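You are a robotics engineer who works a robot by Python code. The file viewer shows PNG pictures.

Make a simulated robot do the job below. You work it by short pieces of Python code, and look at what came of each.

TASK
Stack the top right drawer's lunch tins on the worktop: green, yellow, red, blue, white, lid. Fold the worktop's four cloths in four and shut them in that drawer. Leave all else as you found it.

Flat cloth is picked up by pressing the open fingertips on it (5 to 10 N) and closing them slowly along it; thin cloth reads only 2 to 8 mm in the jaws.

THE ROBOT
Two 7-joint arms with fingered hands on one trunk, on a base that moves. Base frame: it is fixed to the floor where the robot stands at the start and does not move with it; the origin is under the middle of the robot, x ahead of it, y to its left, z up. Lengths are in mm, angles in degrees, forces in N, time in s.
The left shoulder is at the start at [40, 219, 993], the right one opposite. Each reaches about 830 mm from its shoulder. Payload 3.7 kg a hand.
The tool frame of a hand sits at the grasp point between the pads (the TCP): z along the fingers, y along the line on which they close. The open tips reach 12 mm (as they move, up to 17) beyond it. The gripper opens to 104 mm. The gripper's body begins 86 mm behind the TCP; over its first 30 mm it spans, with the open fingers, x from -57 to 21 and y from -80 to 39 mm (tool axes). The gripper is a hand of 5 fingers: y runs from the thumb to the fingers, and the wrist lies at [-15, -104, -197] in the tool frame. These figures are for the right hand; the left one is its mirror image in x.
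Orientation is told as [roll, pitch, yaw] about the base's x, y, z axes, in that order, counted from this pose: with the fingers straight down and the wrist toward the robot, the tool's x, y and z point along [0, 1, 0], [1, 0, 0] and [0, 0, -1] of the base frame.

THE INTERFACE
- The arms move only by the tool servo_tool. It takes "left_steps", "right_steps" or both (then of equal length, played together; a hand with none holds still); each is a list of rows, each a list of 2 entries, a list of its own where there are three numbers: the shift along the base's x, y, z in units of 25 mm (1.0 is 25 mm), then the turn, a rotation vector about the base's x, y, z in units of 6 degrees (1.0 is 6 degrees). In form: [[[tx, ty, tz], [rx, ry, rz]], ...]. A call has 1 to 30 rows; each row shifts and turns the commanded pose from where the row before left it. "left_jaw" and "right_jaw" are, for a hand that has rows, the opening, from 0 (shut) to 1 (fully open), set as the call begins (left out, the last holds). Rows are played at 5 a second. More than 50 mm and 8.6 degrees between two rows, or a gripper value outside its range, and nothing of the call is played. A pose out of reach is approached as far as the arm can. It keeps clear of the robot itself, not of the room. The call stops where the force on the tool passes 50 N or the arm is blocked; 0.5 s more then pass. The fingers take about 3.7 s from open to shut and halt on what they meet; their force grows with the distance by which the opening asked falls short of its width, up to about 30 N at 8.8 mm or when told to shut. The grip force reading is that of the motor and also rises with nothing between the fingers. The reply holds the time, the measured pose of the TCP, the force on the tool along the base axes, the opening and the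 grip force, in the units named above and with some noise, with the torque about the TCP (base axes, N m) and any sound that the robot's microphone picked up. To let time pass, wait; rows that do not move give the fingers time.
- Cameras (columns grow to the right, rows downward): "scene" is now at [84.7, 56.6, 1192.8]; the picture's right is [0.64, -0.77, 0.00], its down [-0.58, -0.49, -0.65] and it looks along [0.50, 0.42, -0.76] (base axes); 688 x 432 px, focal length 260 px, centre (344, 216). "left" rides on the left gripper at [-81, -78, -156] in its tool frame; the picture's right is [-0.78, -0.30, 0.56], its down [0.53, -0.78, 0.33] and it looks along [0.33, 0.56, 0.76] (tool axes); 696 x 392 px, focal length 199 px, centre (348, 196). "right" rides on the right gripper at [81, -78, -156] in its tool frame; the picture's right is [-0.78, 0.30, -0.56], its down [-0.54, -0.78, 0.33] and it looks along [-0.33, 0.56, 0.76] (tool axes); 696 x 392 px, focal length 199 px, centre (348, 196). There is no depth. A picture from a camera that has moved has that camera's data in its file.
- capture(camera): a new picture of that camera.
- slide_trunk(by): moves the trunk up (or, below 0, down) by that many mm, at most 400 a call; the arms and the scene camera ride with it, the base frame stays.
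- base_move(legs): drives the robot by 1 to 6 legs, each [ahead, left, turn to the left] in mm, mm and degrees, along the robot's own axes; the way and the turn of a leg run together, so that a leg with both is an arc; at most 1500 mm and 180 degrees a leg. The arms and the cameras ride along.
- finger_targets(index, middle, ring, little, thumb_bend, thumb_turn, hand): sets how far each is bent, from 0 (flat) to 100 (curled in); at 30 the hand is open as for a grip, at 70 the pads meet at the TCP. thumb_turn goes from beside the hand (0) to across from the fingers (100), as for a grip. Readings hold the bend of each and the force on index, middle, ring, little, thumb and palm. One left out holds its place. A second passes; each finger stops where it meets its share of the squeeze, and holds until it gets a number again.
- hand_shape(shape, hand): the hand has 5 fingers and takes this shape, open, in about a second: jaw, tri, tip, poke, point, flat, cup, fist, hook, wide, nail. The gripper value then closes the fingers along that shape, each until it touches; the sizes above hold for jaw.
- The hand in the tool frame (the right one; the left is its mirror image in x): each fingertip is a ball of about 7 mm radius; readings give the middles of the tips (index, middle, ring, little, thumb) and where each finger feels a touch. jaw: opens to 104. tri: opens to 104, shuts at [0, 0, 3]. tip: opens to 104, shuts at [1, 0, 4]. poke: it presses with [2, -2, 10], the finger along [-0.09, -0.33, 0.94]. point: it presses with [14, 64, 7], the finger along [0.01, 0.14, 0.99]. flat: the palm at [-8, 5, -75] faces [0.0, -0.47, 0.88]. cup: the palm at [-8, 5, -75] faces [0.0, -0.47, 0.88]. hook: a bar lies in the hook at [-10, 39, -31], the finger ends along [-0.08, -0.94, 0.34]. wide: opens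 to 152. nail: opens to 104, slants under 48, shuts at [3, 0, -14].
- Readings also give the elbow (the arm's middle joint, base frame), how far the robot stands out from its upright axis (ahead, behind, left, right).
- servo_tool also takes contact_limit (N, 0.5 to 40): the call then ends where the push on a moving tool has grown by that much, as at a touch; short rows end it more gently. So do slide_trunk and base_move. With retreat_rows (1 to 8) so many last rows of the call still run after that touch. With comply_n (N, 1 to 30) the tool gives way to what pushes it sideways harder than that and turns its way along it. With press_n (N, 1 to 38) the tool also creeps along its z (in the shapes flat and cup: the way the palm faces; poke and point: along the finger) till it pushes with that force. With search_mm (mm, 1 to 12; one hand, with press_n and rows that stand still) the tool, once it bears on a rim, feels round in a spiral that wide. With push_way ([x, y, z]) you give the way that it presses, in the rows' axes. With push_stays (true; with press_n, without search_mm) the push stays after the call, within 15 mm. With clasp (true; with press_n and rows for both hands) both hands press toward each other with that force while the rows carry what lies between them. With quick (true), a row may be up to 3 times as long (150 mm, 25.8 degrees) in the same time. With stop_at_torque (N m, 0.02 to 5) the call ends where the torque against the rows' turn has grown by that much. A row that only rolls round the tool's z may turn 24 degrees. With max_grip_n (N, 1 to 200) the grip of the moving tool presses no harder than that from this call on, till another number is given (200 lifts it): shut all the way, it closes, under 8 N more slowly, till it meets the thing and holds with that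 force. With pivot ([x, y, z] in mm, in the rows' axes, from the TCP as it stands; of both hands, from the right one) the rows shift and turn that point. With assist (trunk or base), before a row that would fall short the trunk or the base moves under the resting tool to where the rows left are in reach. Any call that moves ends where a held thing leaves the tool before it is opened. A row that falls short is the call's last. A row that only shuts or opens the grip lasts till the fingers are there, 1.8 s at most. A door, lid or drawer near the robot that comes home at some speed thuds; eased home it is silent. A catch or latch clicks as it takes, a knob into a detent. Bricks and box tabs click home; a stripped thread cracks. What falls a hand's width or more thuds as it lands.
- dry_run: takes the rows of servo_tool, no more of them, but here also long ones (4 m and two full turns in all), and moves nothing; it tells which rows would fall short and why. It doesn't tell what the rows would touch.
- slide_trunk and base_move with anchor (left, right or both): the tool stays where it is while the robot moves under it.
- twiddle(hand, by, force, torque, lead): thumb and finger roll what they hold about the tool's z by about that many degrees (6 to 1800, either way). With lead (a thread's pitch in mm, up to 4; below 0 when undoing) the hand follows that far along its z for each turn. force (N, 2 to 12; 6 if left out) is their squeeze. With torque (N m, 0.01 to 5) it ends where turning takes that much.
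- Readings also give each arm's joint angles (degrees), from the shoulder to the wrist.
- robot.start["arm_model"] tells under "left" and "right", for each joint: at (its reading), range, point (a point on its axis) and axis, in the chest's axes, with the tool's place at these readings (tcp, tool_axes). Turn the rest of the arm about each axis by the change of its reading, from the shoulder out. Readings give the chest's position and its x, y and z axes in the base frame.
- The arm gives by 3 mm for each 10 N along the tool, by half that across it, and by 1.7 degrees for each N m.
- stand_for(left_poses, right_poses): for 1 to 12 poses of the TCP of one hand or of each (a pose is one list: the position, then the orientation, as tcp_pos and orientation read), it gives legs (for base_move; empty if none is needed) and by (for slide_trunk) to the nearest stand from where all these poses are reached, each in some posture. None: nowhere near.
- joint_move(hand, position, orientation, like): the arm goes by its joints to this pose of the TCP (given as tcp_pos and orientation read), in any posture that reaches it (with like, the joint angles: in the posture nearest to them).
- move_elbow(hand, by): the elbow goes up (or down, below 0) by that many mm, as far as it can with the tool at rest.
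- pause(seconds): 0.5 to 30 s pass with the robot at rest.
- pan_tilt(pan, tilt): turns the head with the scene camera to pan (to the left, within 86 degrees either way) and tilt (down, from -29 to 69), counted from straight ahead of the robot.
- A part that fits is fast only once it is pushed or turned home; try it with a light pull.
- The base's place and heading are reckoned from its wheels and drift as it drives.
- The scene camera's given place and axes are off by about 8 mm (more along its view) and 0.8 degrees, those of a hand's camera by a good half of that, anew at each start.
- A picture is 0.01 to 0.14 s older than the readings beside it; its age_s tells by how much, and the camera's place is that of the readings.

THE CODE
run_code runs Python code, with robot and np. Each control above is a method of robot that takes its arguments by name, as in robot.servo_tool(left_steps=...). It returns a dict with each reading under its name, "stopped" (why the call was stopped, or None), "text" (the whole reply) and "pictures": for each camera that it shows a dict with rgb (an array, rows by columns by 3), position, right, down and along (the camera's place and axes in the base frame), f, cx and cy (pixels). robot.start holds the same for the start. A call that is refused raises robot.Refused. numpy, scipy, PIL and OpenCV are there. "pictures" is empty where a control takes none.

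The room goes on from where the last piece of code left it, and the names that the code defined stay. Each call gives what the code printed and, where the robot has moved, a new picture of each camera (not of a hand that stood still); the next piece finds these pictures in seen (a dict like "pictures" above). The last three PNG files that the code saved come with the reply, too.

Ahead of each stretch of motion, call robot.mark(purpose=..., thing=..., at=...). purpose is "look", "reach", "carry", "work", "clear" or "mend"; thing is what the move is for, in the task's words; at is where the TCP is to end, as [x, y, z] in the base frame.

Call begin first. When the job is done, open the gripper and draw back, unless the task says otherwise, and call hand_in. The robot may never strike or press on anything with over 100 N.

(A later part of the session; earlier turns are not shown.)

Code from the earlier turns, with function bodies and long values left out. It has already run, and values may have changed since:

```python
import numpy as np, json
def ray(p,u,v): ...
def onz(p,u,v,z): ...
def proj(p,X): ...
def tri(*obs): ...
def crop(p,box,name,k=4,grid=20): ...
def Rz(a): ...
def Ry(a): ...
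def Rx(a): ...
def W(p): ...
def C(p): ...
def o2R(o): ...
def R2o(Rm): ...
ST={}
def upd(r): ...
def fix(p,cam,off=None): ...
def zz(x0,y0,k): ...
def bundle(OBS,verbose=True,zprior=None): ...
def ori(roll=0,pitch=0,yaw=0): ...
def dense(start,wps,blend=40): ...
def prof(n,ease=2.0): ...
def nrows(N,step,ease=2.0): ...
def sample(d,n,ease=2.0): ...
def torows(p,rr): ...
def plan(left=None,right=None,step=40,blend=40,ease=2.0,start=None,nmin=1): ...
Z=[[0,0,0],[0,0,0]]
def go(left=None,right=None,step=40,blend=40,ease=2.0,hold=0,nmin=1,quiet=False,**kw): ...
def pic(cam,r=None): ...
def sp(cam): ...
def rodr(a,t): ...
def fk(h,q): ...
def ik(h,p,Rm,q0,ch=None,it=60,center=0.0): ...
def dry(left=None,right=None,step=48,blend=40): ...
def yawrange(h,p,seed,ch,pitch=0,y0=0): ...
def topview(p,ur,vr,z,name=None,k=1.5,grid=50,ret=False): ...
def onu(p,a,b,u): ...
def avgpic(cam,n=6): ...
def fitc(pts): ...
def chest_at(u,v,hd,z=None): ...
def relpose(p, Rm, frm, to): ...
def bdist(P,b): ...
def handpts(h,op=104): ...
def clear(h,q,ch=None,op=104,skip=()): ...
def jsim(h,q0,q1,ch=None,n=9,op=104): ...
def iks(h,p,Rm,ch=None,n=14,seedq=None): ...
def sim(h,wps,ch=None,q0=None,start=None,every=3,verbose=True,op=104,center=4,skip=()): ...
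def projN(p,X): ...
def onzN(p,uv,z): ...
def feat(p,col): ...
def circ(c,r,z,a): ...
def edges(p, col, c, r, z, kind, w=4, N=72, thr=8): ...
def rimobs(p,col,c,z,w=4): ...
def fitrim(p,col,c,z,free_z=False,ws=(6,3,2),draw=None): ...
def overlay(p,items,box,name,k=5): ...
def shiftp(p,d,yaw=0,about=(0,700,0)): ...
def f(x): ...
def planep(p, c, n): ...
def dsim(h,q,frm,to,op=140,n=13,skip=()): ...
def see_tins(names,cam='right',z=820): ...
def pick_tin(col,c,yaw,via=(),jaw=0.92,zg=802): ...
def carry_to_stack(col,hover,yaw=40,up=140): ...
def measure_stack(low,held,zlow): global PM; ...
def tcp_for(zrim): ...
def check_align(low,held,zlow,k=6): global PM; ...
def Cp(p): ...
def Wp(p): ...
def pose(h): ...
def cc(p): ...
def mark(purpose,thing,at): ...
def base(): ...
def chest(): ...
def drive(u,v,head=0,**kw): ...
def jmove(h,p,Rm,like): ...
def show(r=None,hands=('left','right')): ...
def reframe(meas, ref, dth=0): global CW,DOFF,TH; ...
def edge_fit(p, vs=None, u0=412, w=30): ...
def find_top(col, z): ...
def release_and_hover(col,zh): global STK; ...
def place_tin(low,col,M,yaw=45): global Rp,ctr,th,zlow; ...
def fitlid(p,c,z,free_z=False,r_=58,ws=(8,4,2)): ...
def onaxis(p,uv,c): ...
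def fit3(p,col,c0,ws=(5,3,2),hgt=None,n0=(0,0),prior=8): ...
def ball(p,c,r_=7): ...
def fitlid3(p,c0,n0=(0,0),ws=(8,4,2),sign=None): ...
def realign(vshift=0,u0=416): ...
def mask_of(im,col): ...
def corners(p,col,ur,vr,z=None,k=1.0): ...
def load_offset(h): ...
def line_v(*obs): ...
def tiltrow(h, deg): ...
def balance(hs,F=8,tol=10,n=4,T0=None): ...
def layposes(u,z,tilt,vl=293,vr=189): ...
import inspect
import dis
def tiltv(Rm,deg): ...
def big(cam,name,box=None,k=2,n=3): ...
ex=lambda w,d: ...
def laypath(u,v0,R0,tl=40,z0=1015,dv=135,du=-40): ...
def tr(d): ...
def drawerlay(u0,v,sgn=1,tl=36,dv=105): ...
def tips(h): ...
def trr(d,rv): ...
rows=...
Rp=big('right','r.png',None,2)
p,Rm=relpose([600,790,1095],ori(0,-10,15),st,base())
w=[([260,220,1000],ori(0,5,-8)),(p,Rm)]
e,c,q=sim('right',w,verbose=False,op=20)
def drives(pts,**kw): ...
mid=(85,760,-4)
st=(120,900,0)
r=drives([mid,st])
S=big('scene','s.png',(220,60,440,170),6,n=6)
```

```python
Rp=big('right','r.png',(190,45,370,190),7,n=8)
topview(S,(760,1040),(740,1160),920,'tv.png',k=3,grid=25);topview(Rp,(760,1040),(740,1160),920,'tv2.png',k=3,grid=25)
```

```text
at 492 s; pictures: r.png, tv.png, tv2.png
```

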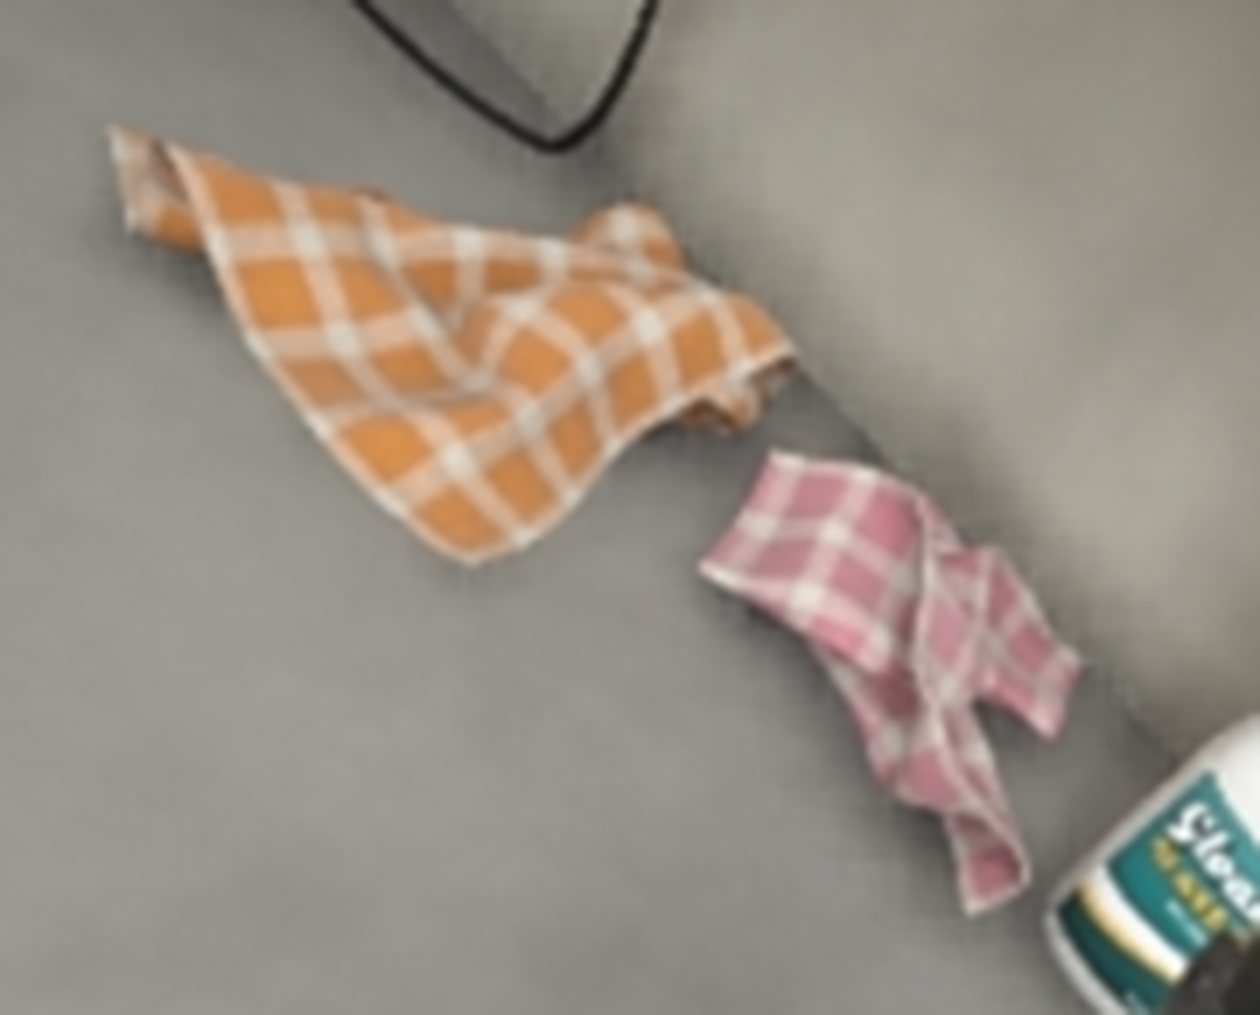

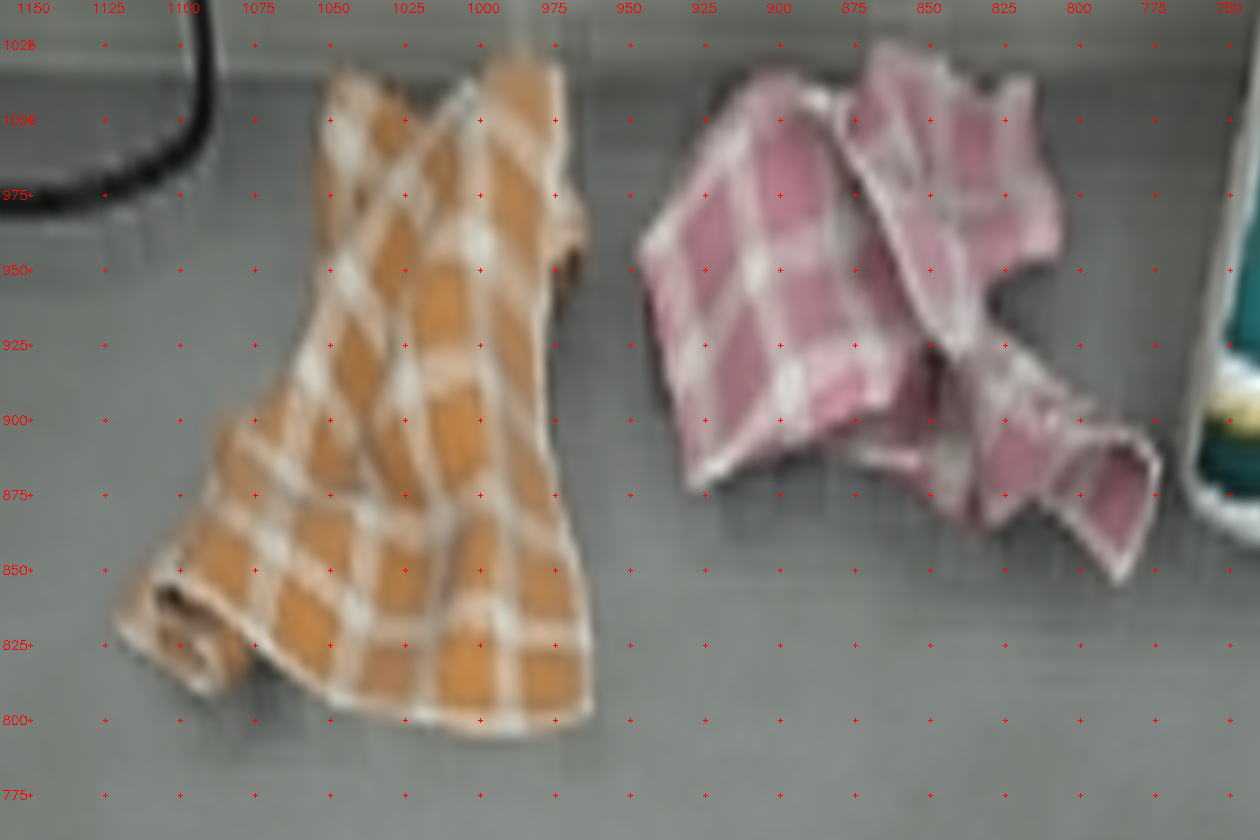

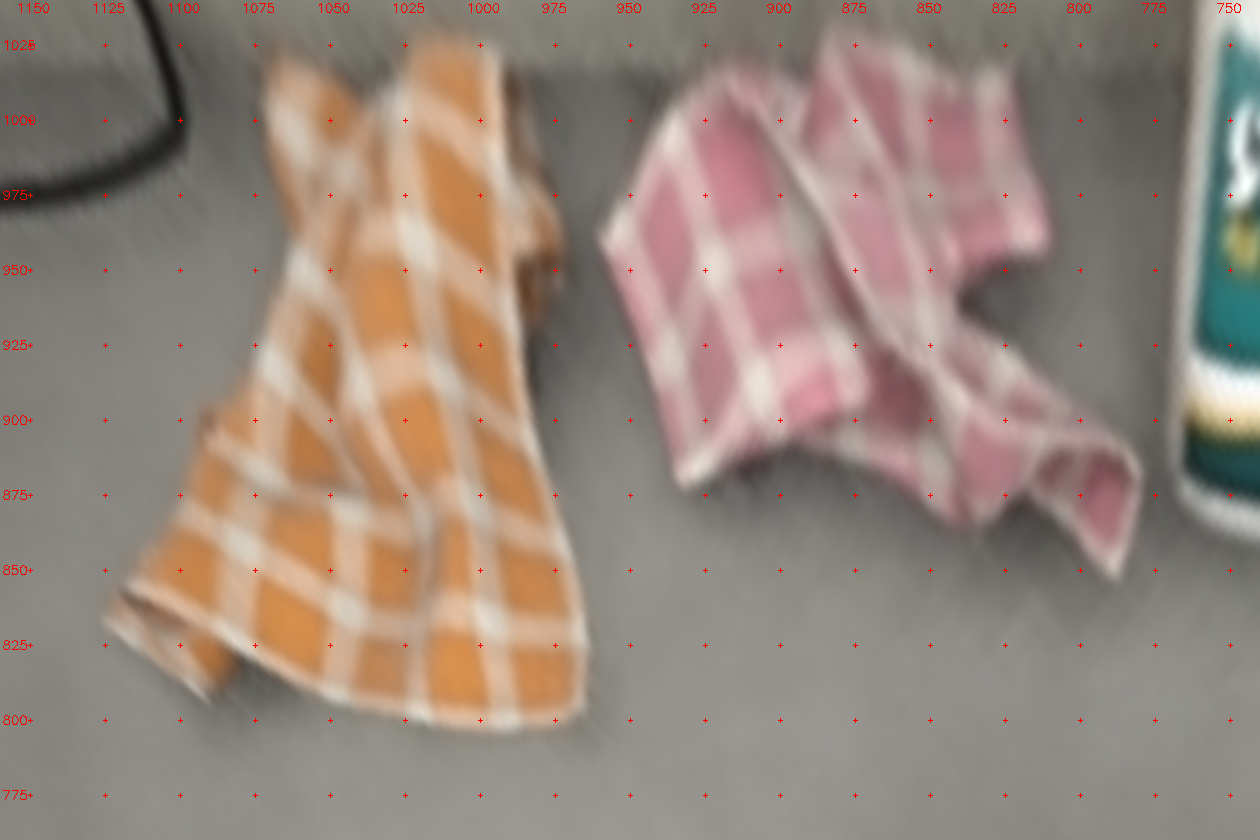

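```python
st=(125,904,15)
print(dsim('right',ST['right_joint angles'],base(),st,op=20),dsim('left',ST['left_joint angles'],base(),st,op=20))
s=relpose(*pose('right'),base(),st);ch=chest_at(*st)
for yaw in (0,10):
    R0=ori(0,0,yaw);print(sim('right',[([770,970,1000],R0),([814,984,950],R0),([814,984,922],R0)],ch,None,s,verbose=False,op=36,skip=('counter',)))
```

```text
(123, 'rack', 'upper', np.float64(0.42)) (61, 'stack', 'fore', np.float64(0.0))
(0, (111, 'upper', 'fore', 4), array([ 70.8,   9.8, -72.1,  51. ,  34.7, -68. ,  60. ]))
(0, (108, 'upper', 'fore', 4), array([ 70. ,  12.5, -70.8,  53.3,  38.4, -63.2,  49.3]))
at 492 s; pictures: none, as the robot has not moved
```

```python
mark('reach','orange cloth',[814,984,922])
r=drive(*st);upd(r)
R0=ori(0,0,3)
go(right=[([770,970,1005],R0),([812,984,965],R0)],step=38,right_jaw=0.36,hold=1);show(None,['left'])
Rp=big('right','r.png',(130,20,480,330),3.5,n=5);topview(Rp,(760,1040),(860,1160),917,'tv2.png',k=3.5,grid=25);print(tips('right'))
```

```text
right p [812.3 983.9 965.5] o [-0.2 -0.1 -0.1] F [-0.   0.3 -0.1] open 35.5 gf 0.1 ff [0.0, 0.0, 0.1, 0.0, 0.0, 0.0] q [ 72.  11. -66.  56.  32. -75.  58.] elb [ 523.  738. 1140.]
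base [125.2 905.7  14.9] chest z 1230.6 t 495.8
left p [ 414.4 1182.9 1100.4] o [ -0.   -0.1 -47.3] F [-0.1  0.2 -0.2] open 19.0 gf 0.1 ff [0.0, 0.0, 0.0, 0.0, 0.0, 0.0] q [ 55.  67. -33. 131.  98. -79.  -4.] elb [ 148. 1433. 1168.]
base [125.2 905.7  14.9] chest z 1230.6 t 495.8
[[836.1 995.2 961.8]
 [839.8 979.6 961.7]
 [843.9 963.7 966.2]
 [848.6 949.  977.5]
 [787.4 978.  961.9]]
at 496 s; pictures: scene, right, left, r.png, tv2.png
```

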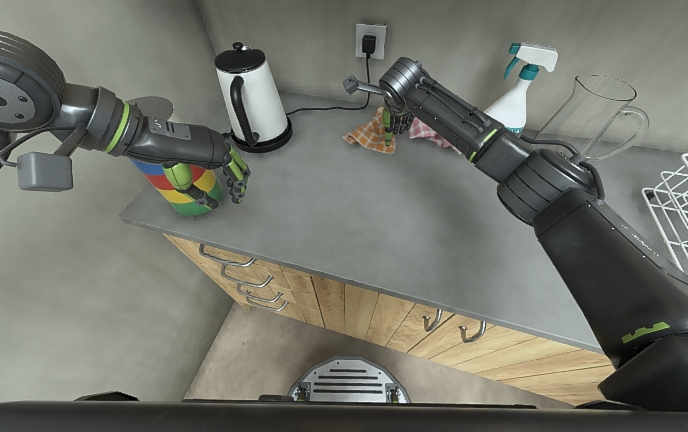

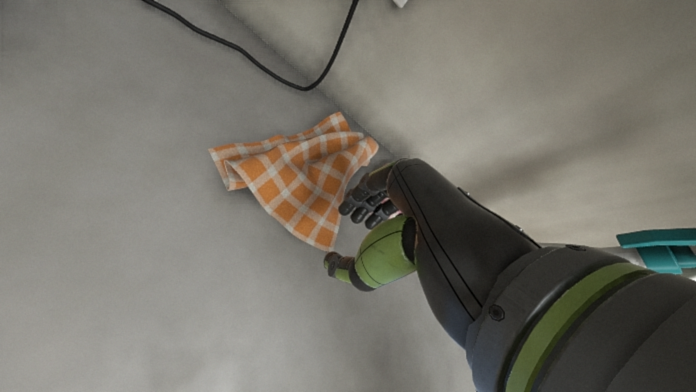

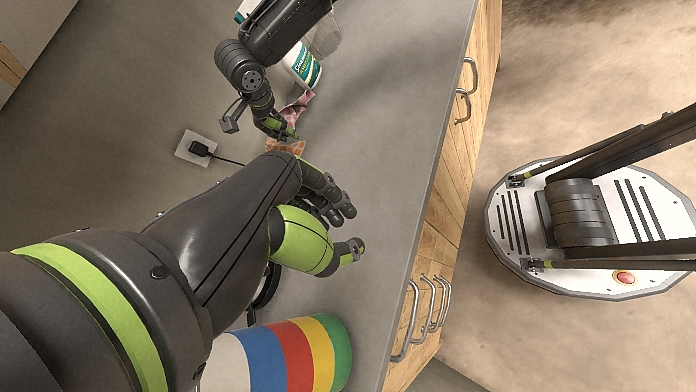

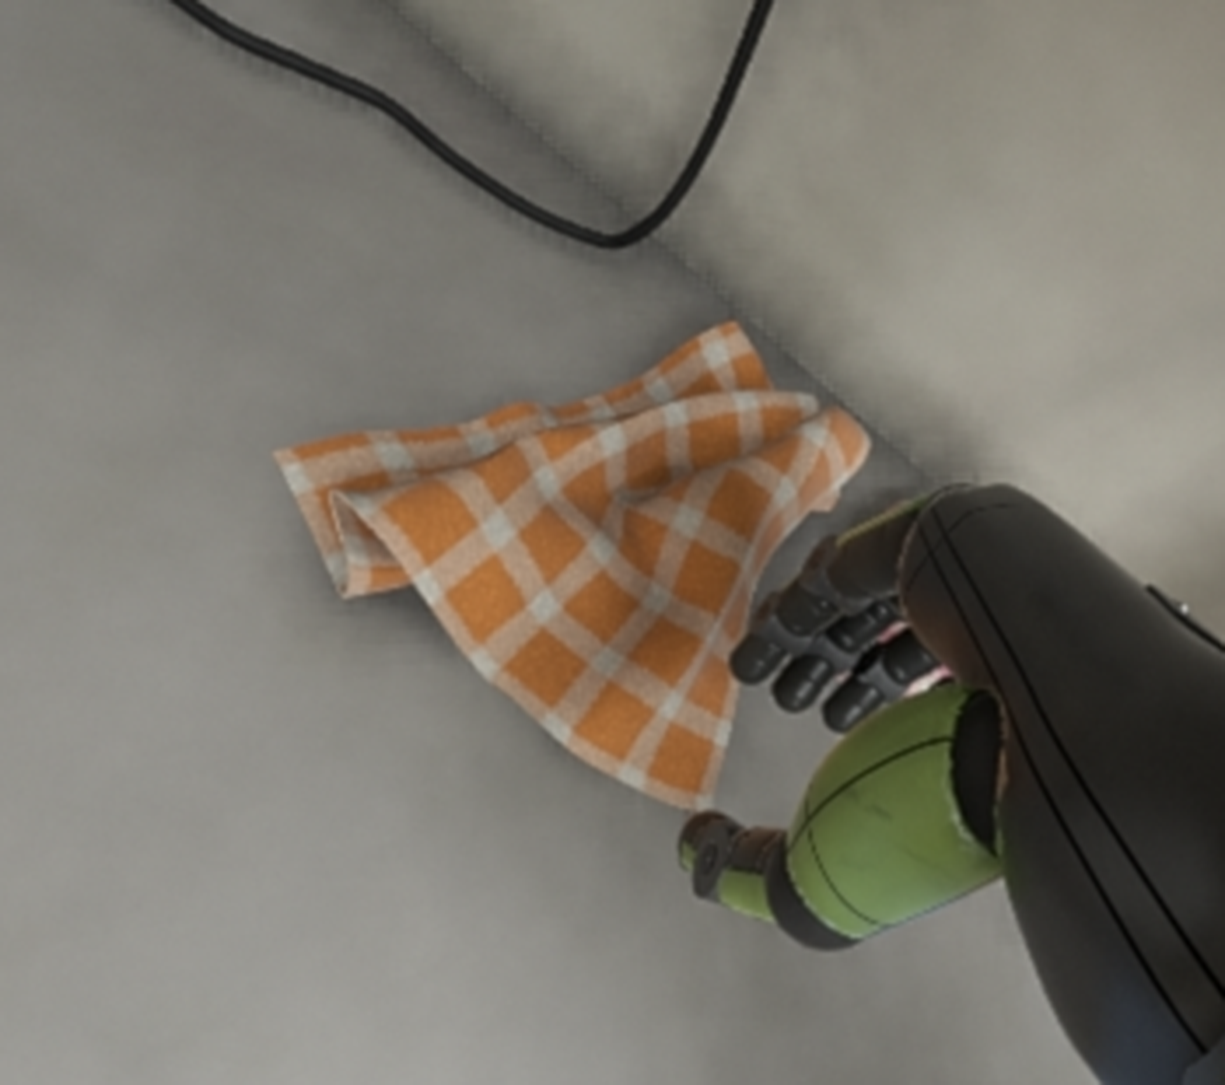

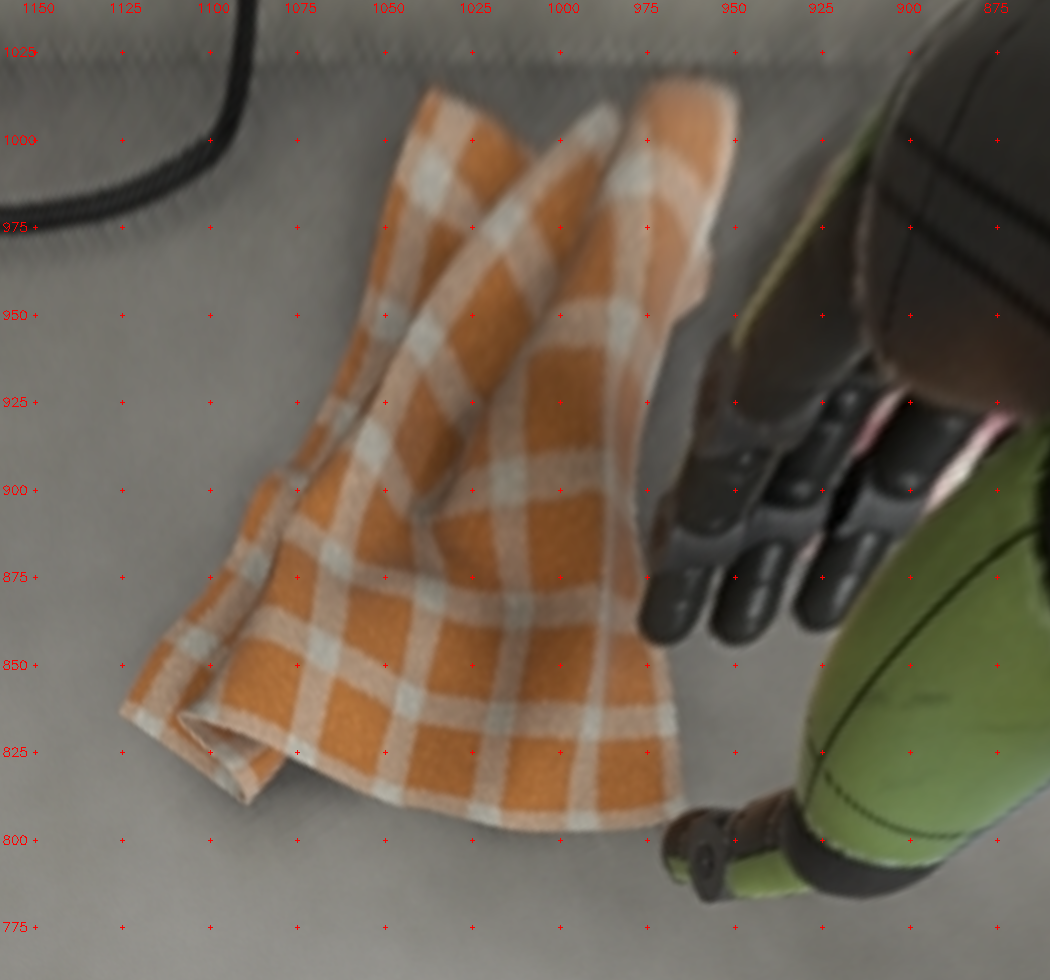

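```python
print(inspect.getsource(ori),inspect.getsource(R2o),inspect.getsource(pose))
print(R0)
R0=np.array([[0,1,0],[1,0,0],[0,0,-1.]])
import types
G=globals();used=set()
def names(co):
    s=set(i.argval for i in dis.get_instructions(co) if i.opname=='LOAD_GLOBAL')
    for k in co.co_consts:
        if isinstance(k,types.CodeType): s|=names(k)
    return s
for n_,f_ in list(G.items()):
    if isinstance(f_,types.FunctionType) and f_.__globals__ is G: used|=names(f_.__code__)
print(sorted((n_,type(G[n_]).__name__) for n_ in used if n_ in G and not isinstance(G[n_],(types.FunctionType,types.ModuleType))))
show(None)
```

```text
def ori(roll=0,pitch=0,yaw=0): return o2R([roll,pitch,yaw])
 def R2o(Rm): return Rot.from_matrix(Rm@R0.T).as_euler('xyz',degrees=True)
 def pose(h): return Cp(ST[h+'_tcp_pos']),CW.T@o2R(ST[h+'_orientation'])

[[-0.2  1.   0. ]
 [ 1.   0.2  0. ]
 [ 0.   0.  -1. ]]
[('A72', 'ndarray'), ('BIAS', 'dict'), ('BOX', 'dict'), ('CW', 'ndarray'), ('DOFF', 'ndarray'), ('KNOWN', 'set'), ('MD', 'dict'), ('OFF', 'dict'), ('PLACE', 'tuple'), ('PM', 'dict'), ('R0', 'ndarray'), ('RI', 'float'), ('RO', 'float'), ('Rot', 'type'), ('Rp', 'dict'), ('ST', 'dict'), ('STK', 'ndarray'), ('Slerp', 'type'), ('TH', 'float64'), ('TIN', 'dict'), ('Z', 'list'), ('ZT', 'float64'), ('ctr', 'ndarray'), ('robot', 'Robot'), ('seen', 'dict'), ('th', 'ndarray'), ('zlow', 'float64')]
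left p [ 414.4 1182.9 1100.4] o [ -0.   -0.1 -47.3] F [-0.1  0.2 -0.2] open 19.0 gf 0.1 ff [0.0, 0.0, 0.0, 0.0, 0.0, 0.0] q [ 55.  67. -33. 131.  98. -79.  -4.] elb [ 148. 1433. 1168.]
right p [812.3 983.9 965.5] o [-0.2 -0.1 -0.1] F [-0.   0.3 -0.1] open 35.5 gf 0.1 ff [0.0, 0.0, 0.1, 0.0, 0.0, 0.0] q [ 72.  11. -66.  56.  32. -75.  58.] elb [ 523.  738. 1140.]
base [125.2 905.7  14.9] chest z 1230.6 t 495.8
at 496 s; pictures: none, as the robot has not moved
```

```python
RV=ori(0,-0.3,0)
go(right=[([819,986,932],RV)],step=16,quiet=True)
r=robot.servo_tool(right_steps=[Z]*5,press_n=7);show(r,['right']);print(load_offset('right'),tips('right'))
if load_offset('right')[0]<-10: balance(['right'],F=7,tol=12,n=2)
mark('work','orange cloth',[819,986,922])
r=robot.servo_tool(right_steps=[Z]*9,press_n=7,right_jaw=0);show(r,['right']);print(ST['right_fingertips'])
Rp=big('right','r.png',(150,60,450,330),4,n=4)
```

```text
right p [819.  986.2 921.8] o [-0.1 -0.5 -0.1] F [ 0.3 -0.7  7.9] open 36.6 gf 0.1 ff [0.1, 0.0, 0.0, 0.1, 3.4, 0.1] q [ 69.   8. -66.  50.  30. -69.  57.] elb [ 516.  751. 1124.]
base [125.2 905.7  14.9] chest z 1230.8 t 498.5
(np.float64(-6.4), np.float64(-5.0)) [[844.8 991.9 918.2]
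 [844.8 975.8 918. ]
 [845.3 959.4 922.6]
 [846.5 944.  933.8]
 [793.5 986.  918.1]]
right p [819.3 987.6 922.5] o [ 0.1 -0.4  0.1] F [0.6 1.1 6.2] open 0.0 gf 29.9 ff [0.1, 0.0, 0.0, 0.0, 0.1, 0.1] q [ 69.   8. -66.  50.  30. -69.  57.] elb [ 516.  751. 1124.]
base [125.2 905.7  14.9] chest z 1230.7 t 502.3
[[7.4, 0.6, 4.1], [-9.2, 2.3, 4.4], [-26.9, -0.2, -0.2], [-43.0, 1.7, -11.9], [-1.1, -6.9, 4.4]]
at 502 s; pictures: scene, right, r.png
```

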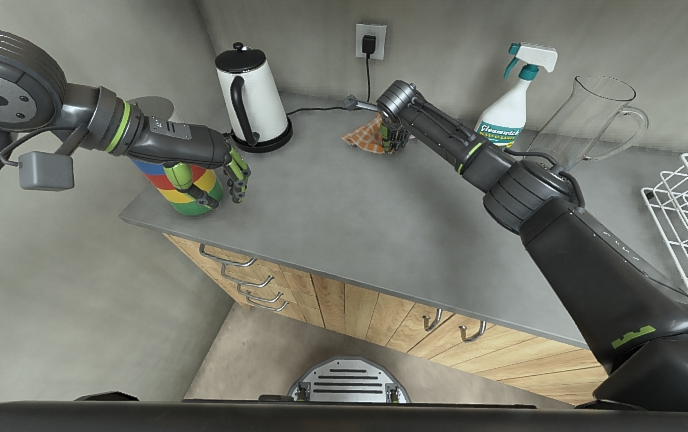

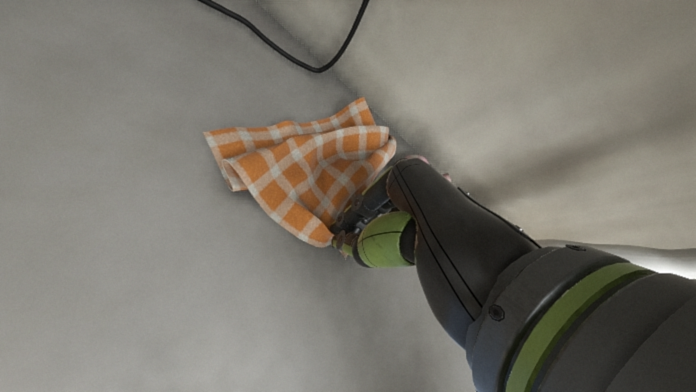

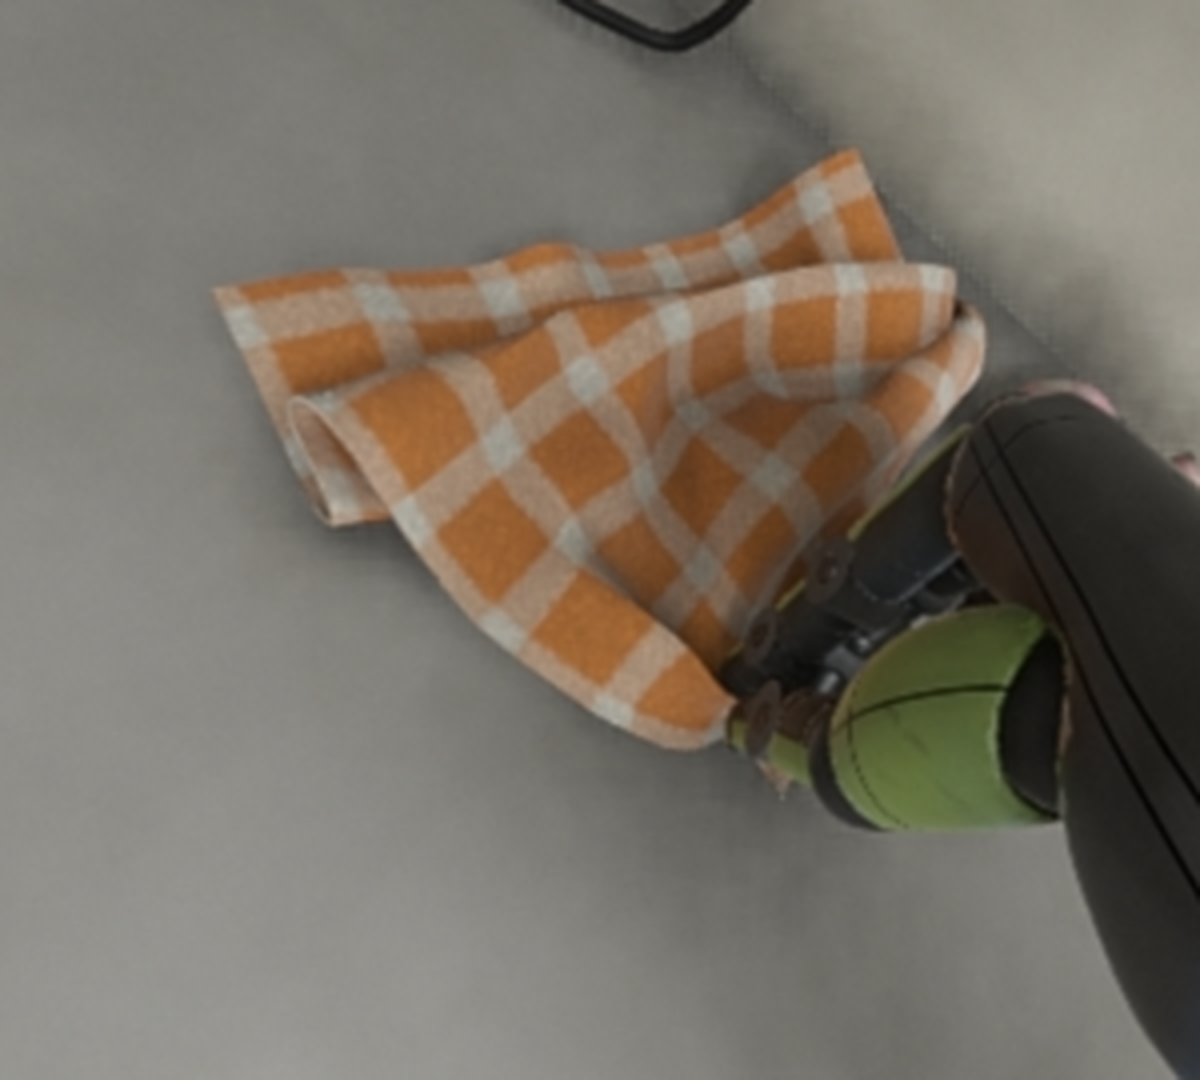

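```python
mark('carry','orange cloth',[580,800,1000])
w=[([795,975,1000],ori(0,-3,3)),([720,930,1075],ori(0,-5,10)),([630,850,1060],ori(0,-5,20)),([570,795,1000],ori(0,-8,25))]
print(dry(right=w)['text'][:50],sim('right',w,verbose=False,op=6,skip=('counter',)))
go(right=w,step=22,hold=2)
Rp=big('right','r.png',None,2,n=4);S=big('scene','s.png',(280,90,520,270),5);topview(S,(480,920),(700,1150),917,'tv.png',k=2.5,grid=25)
```

```text
9 rows: every row is in reach
every row is in reach
right fingertips at the last (0, (86, 'upper', 'fore', 6), array([ 55.7,  72.7, -65.6, 141.3,  37.8, -68.5,  63.3]))
right p [570.3 793.5 996.1] o [-0.1 -7.8 24.9] F [-0.2  0.  -0.2] open 0.0 gf 30.1 ff [0.0, 0.0, 0.0, 0.0, 0.0, 0.0] q [ 45.  71. -54. 141.  38. -71.  60.] elb [ 387.  441. 1154.]
base [125.2 905.7  14.9] chest z 1230.6 t 507.8
at 512 s; pictures: scene, right, r.png, s.png, tv.png
```

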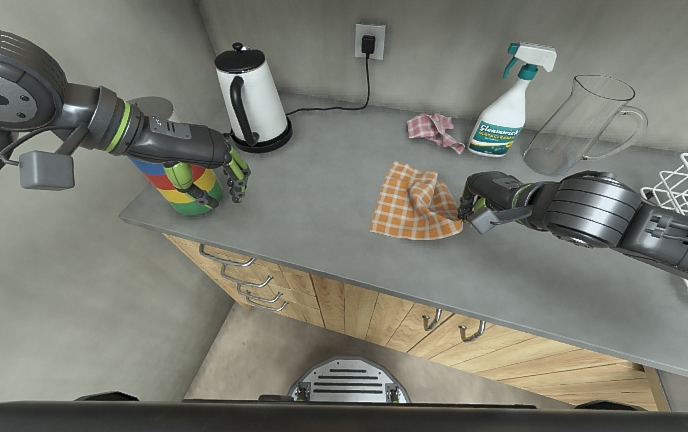

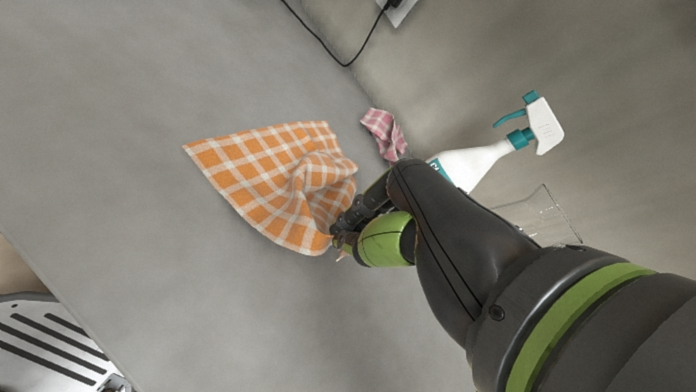

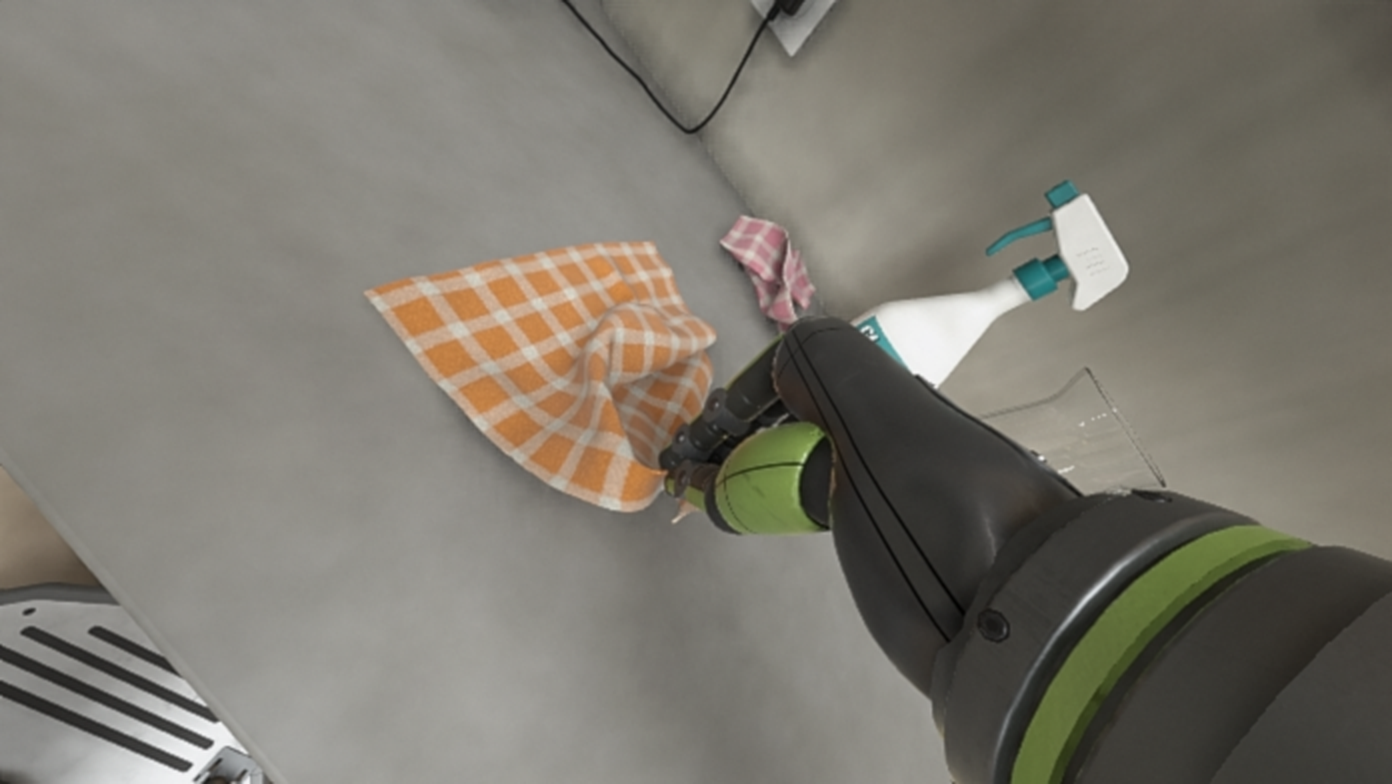

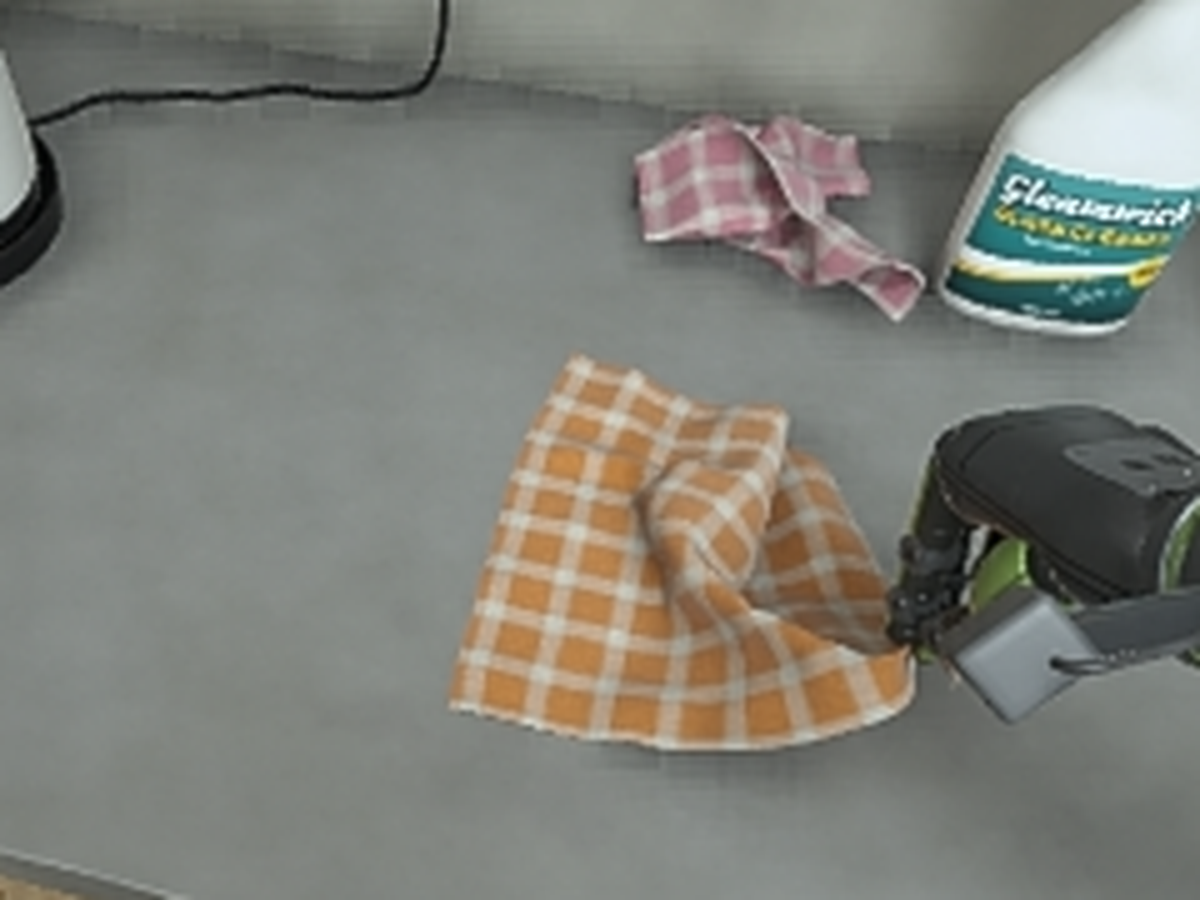

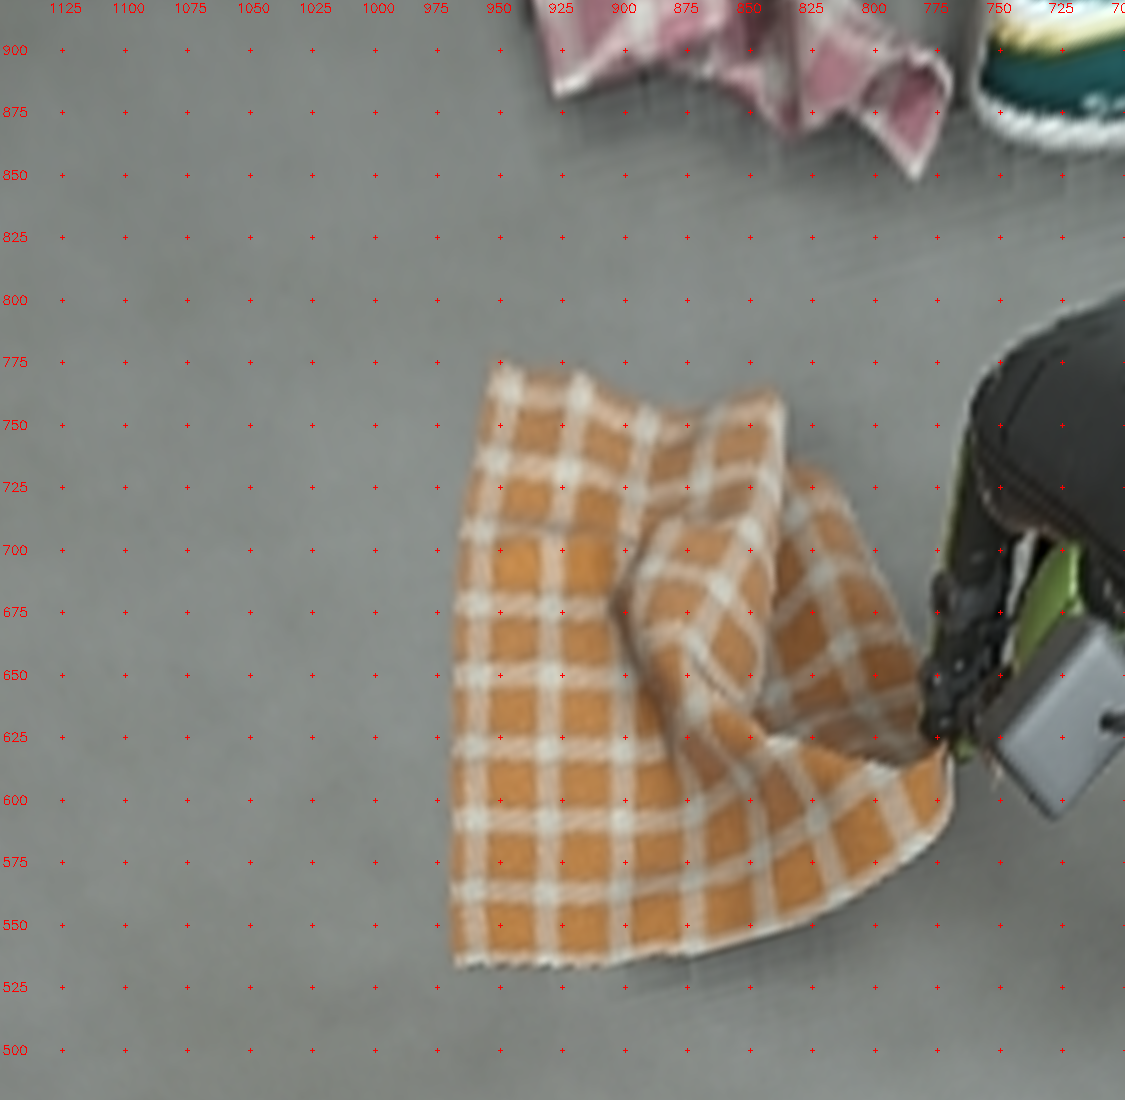

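```python
RLc=ori(0,-0.9,-25)
wl=[([500,1030,1020],ori(0,0,-35)),([546,952,962],RLc)];wr=[([562,780,990],ori(0,-6,28)),([560,772,985],ori(0,-5,32))]
print(dry(left=wl,right=wr)['text'][:50],sim('left',wl,verbose=False,op=36,skip=('counter',)),sim('right',wr,verbose=False,op=6,skip=('counter',)))
mark('reach','orange cloth',[546,952,923])
go(left=wl,right=wr,step=34,left_jaw=0.36,hold=1)
Lp=big('left','l.png',None,2,n=4);topview(Lp,(480,820),(740,1040),916,'tv.png',k=3,grid=25);print(tips('left'))
```

```text
7 rows: every row is in reach
every row is in reach
left fingertips at the last  (0, (69, 'stack', 'upper', 10), array([ 59.5,  18.6, -72. , 113. ,  38.6, -79.6,  44.4])) (0, (143, 'rack', 'upper', 2), array([ 43.1,  78.2, -54.6, 139.6,  45. , -59.7,  50.4]))
left p [546.1 953.1 961.6] o [ -0.1  -1.  -25.2] F [0.2 0.1 0. ] open 37.2 gf 0.1 ff [0.0, 0.0, 0.1, 0.0, 0.0, 0.0] q [ 54.  17. -66. 113.  36. -83.  40.] elb [ 334. 1263. 1057.]
right p [559.5 772.1 983.9] o [ 0.4 -4.9 31.8] F [-0.   0.3 -0.2] open 0.0 gf 30.0 ff [0.0, 0.0, 0.0, 0.1, 0.0, 0.1] q [ 43.  78. -54. 140.  45. -60.  51.] elb [ 361.  420. 1180.]
base [125.2 905.7  14.9] chest z 1230.6 t 519.0
[[568.  936.9 957.8]
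 [573.9 952.3 957.8]
 [581.5 966.4 962.1]
 [589.2 979.2 974.8]
 [522.1 964.8 958.5]]
at 521 s; pictures: scene, right, left, l.png, tv.png
```

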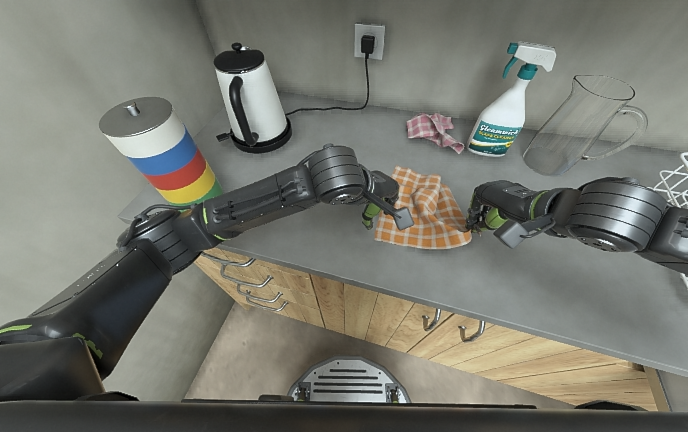

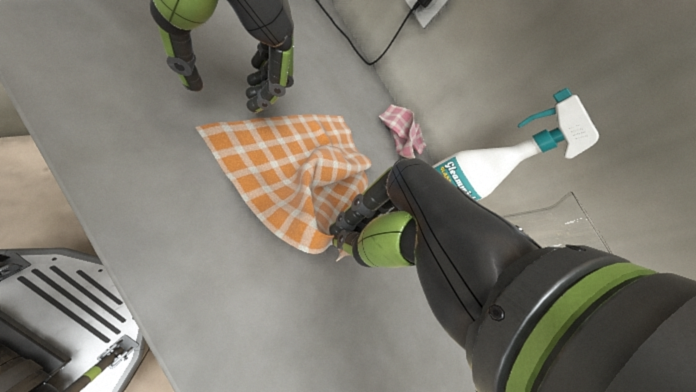

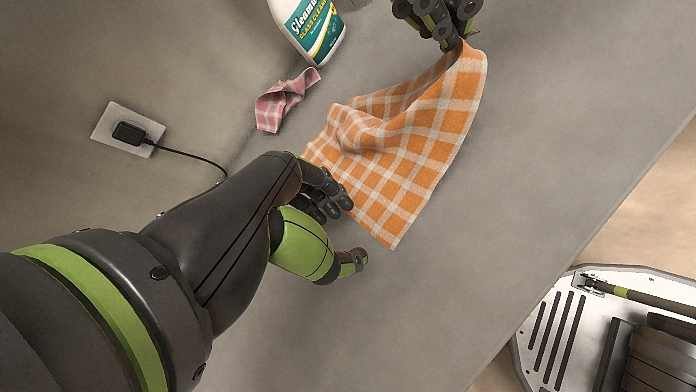

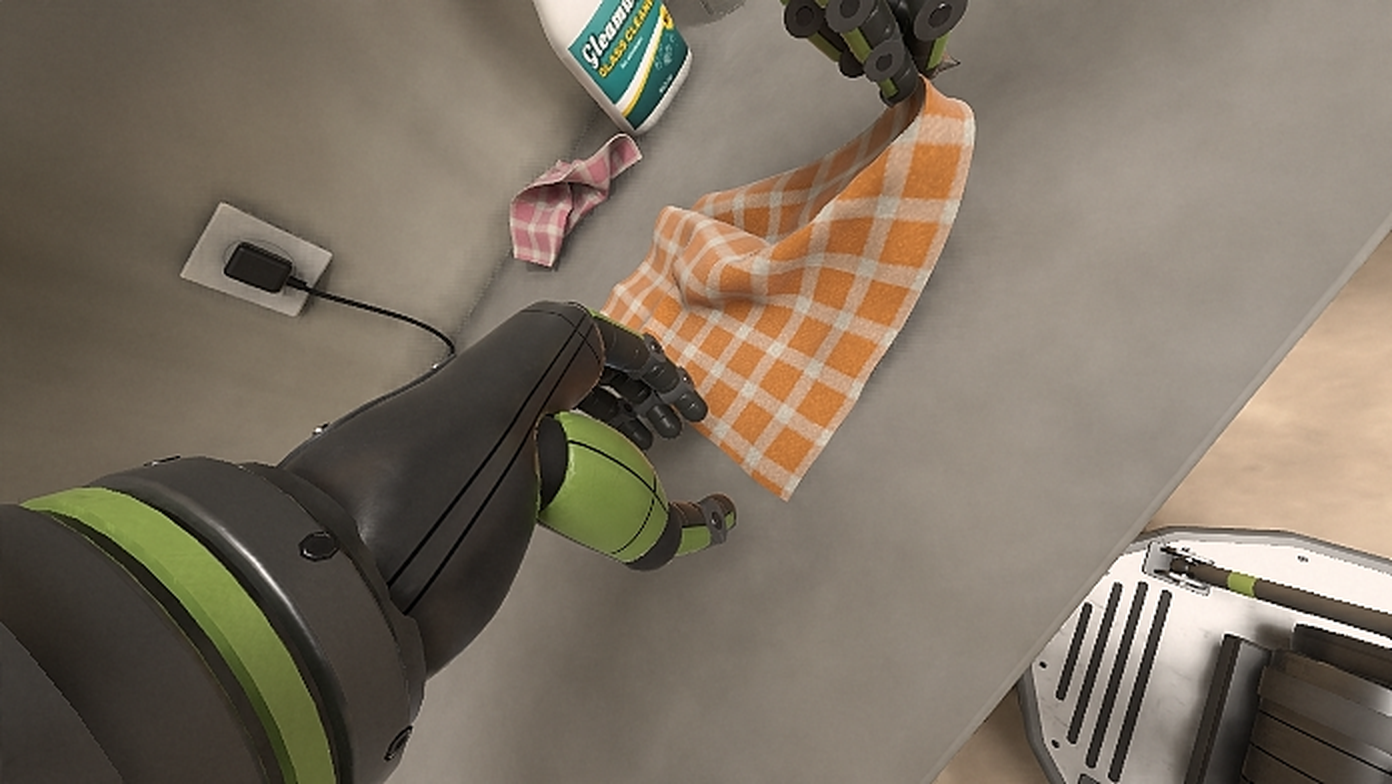

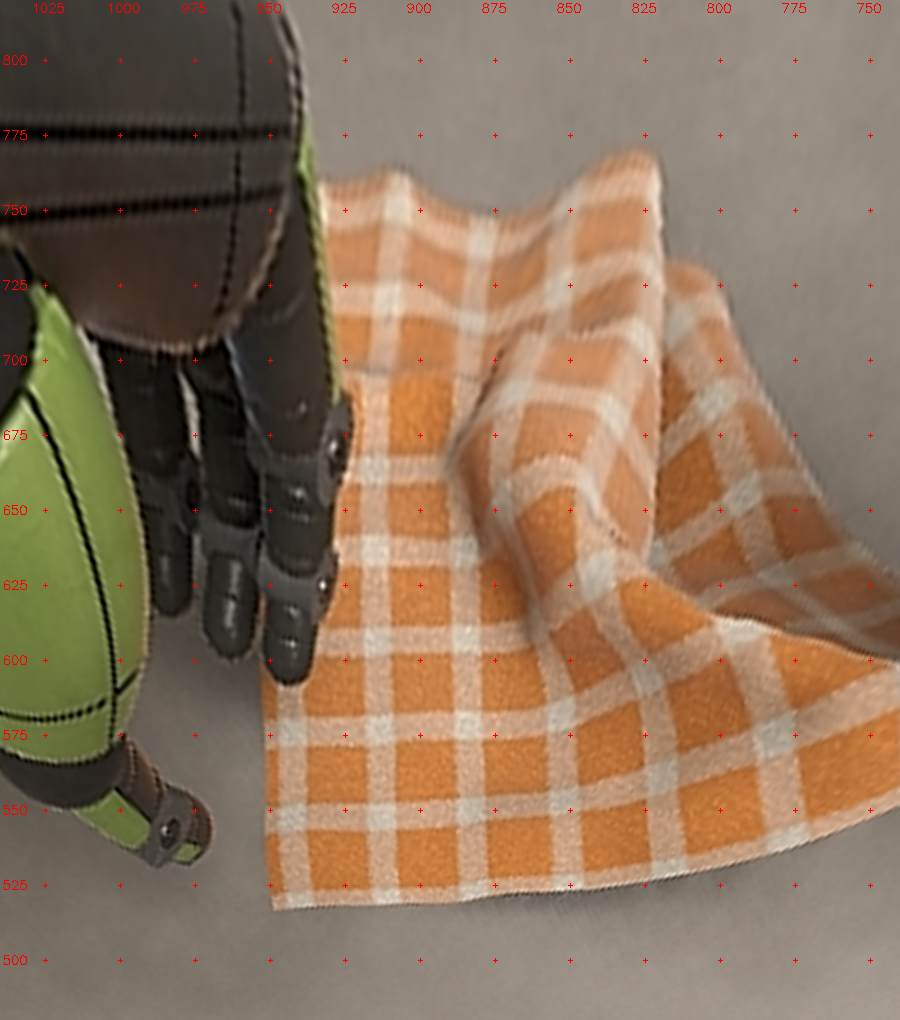

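```python
go(left=[([534,928,945],RLc),([534,927,932],RLc)],step=18,blend=10,quiet=True)
r=robot.servo_tool(left_steps=[Z]*5,press_n=7);show(r,['left']);print(load_offset('left'),tips('left'))
if load_offset('left')[0]<-10: balance(['left'],F=7,tol=12,n=2)
mark('work','orange cloth',[534,927,923])
r=robot.servo_tool(left_steps=[Z]*9,press_n=7,left_jaw=0);show(r,['left']);print(ST['left_fingertips'])
Lp=big('left','l.png',(250,20,550,300),3.5,n=4)
```

```text
left p [534.1 926.5 923.7] o [  0.1  -1.  -24.8] F [-0.4 -0.2  8.5] open 37.7 gf 0.0 ff [0.0, 0.0, 0.0, 0.0, 4.8, 0.0] q [ 50.  14. -71. 111.  29. -81.  42.] elb [ 327. 1243. 1036.]
base [125.2 905.7  14.9] chest z 1230.8 t 527.5
(np.float64(-7.6), np.float64(-3.8)) [[553.9 910.2 920.1]
 [562.  925.9 920. ]
 [569.4 940.  924.3]
 [577.1 952.8 937.1]
 [510.1 938.  920.6]]
left p [534.2 926.7 924.7] o [  0.2  -0.9 -24.8] F [-0.7 -0.3  6.4] open 0.0 gf 29.7 ff [0.0, 0.1, 0.0, 0.0, 0.4, 0.0] q [ 50.  14. -71. 111.  29. -81.  42.] elb [ 328. 1243. 1036.]
base [125.2 905.7  14.9] chest z 1230.7 t 531.6
[[-6.9, 2.2, 4.7], [11.9, 1.4, 5.1], [27.6, 0.3, -0.3], [42.0, 2.0, -12.3], [0.4, -9.0, 3.6]]
at 534 s; pictures: scene, left, l.png
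```

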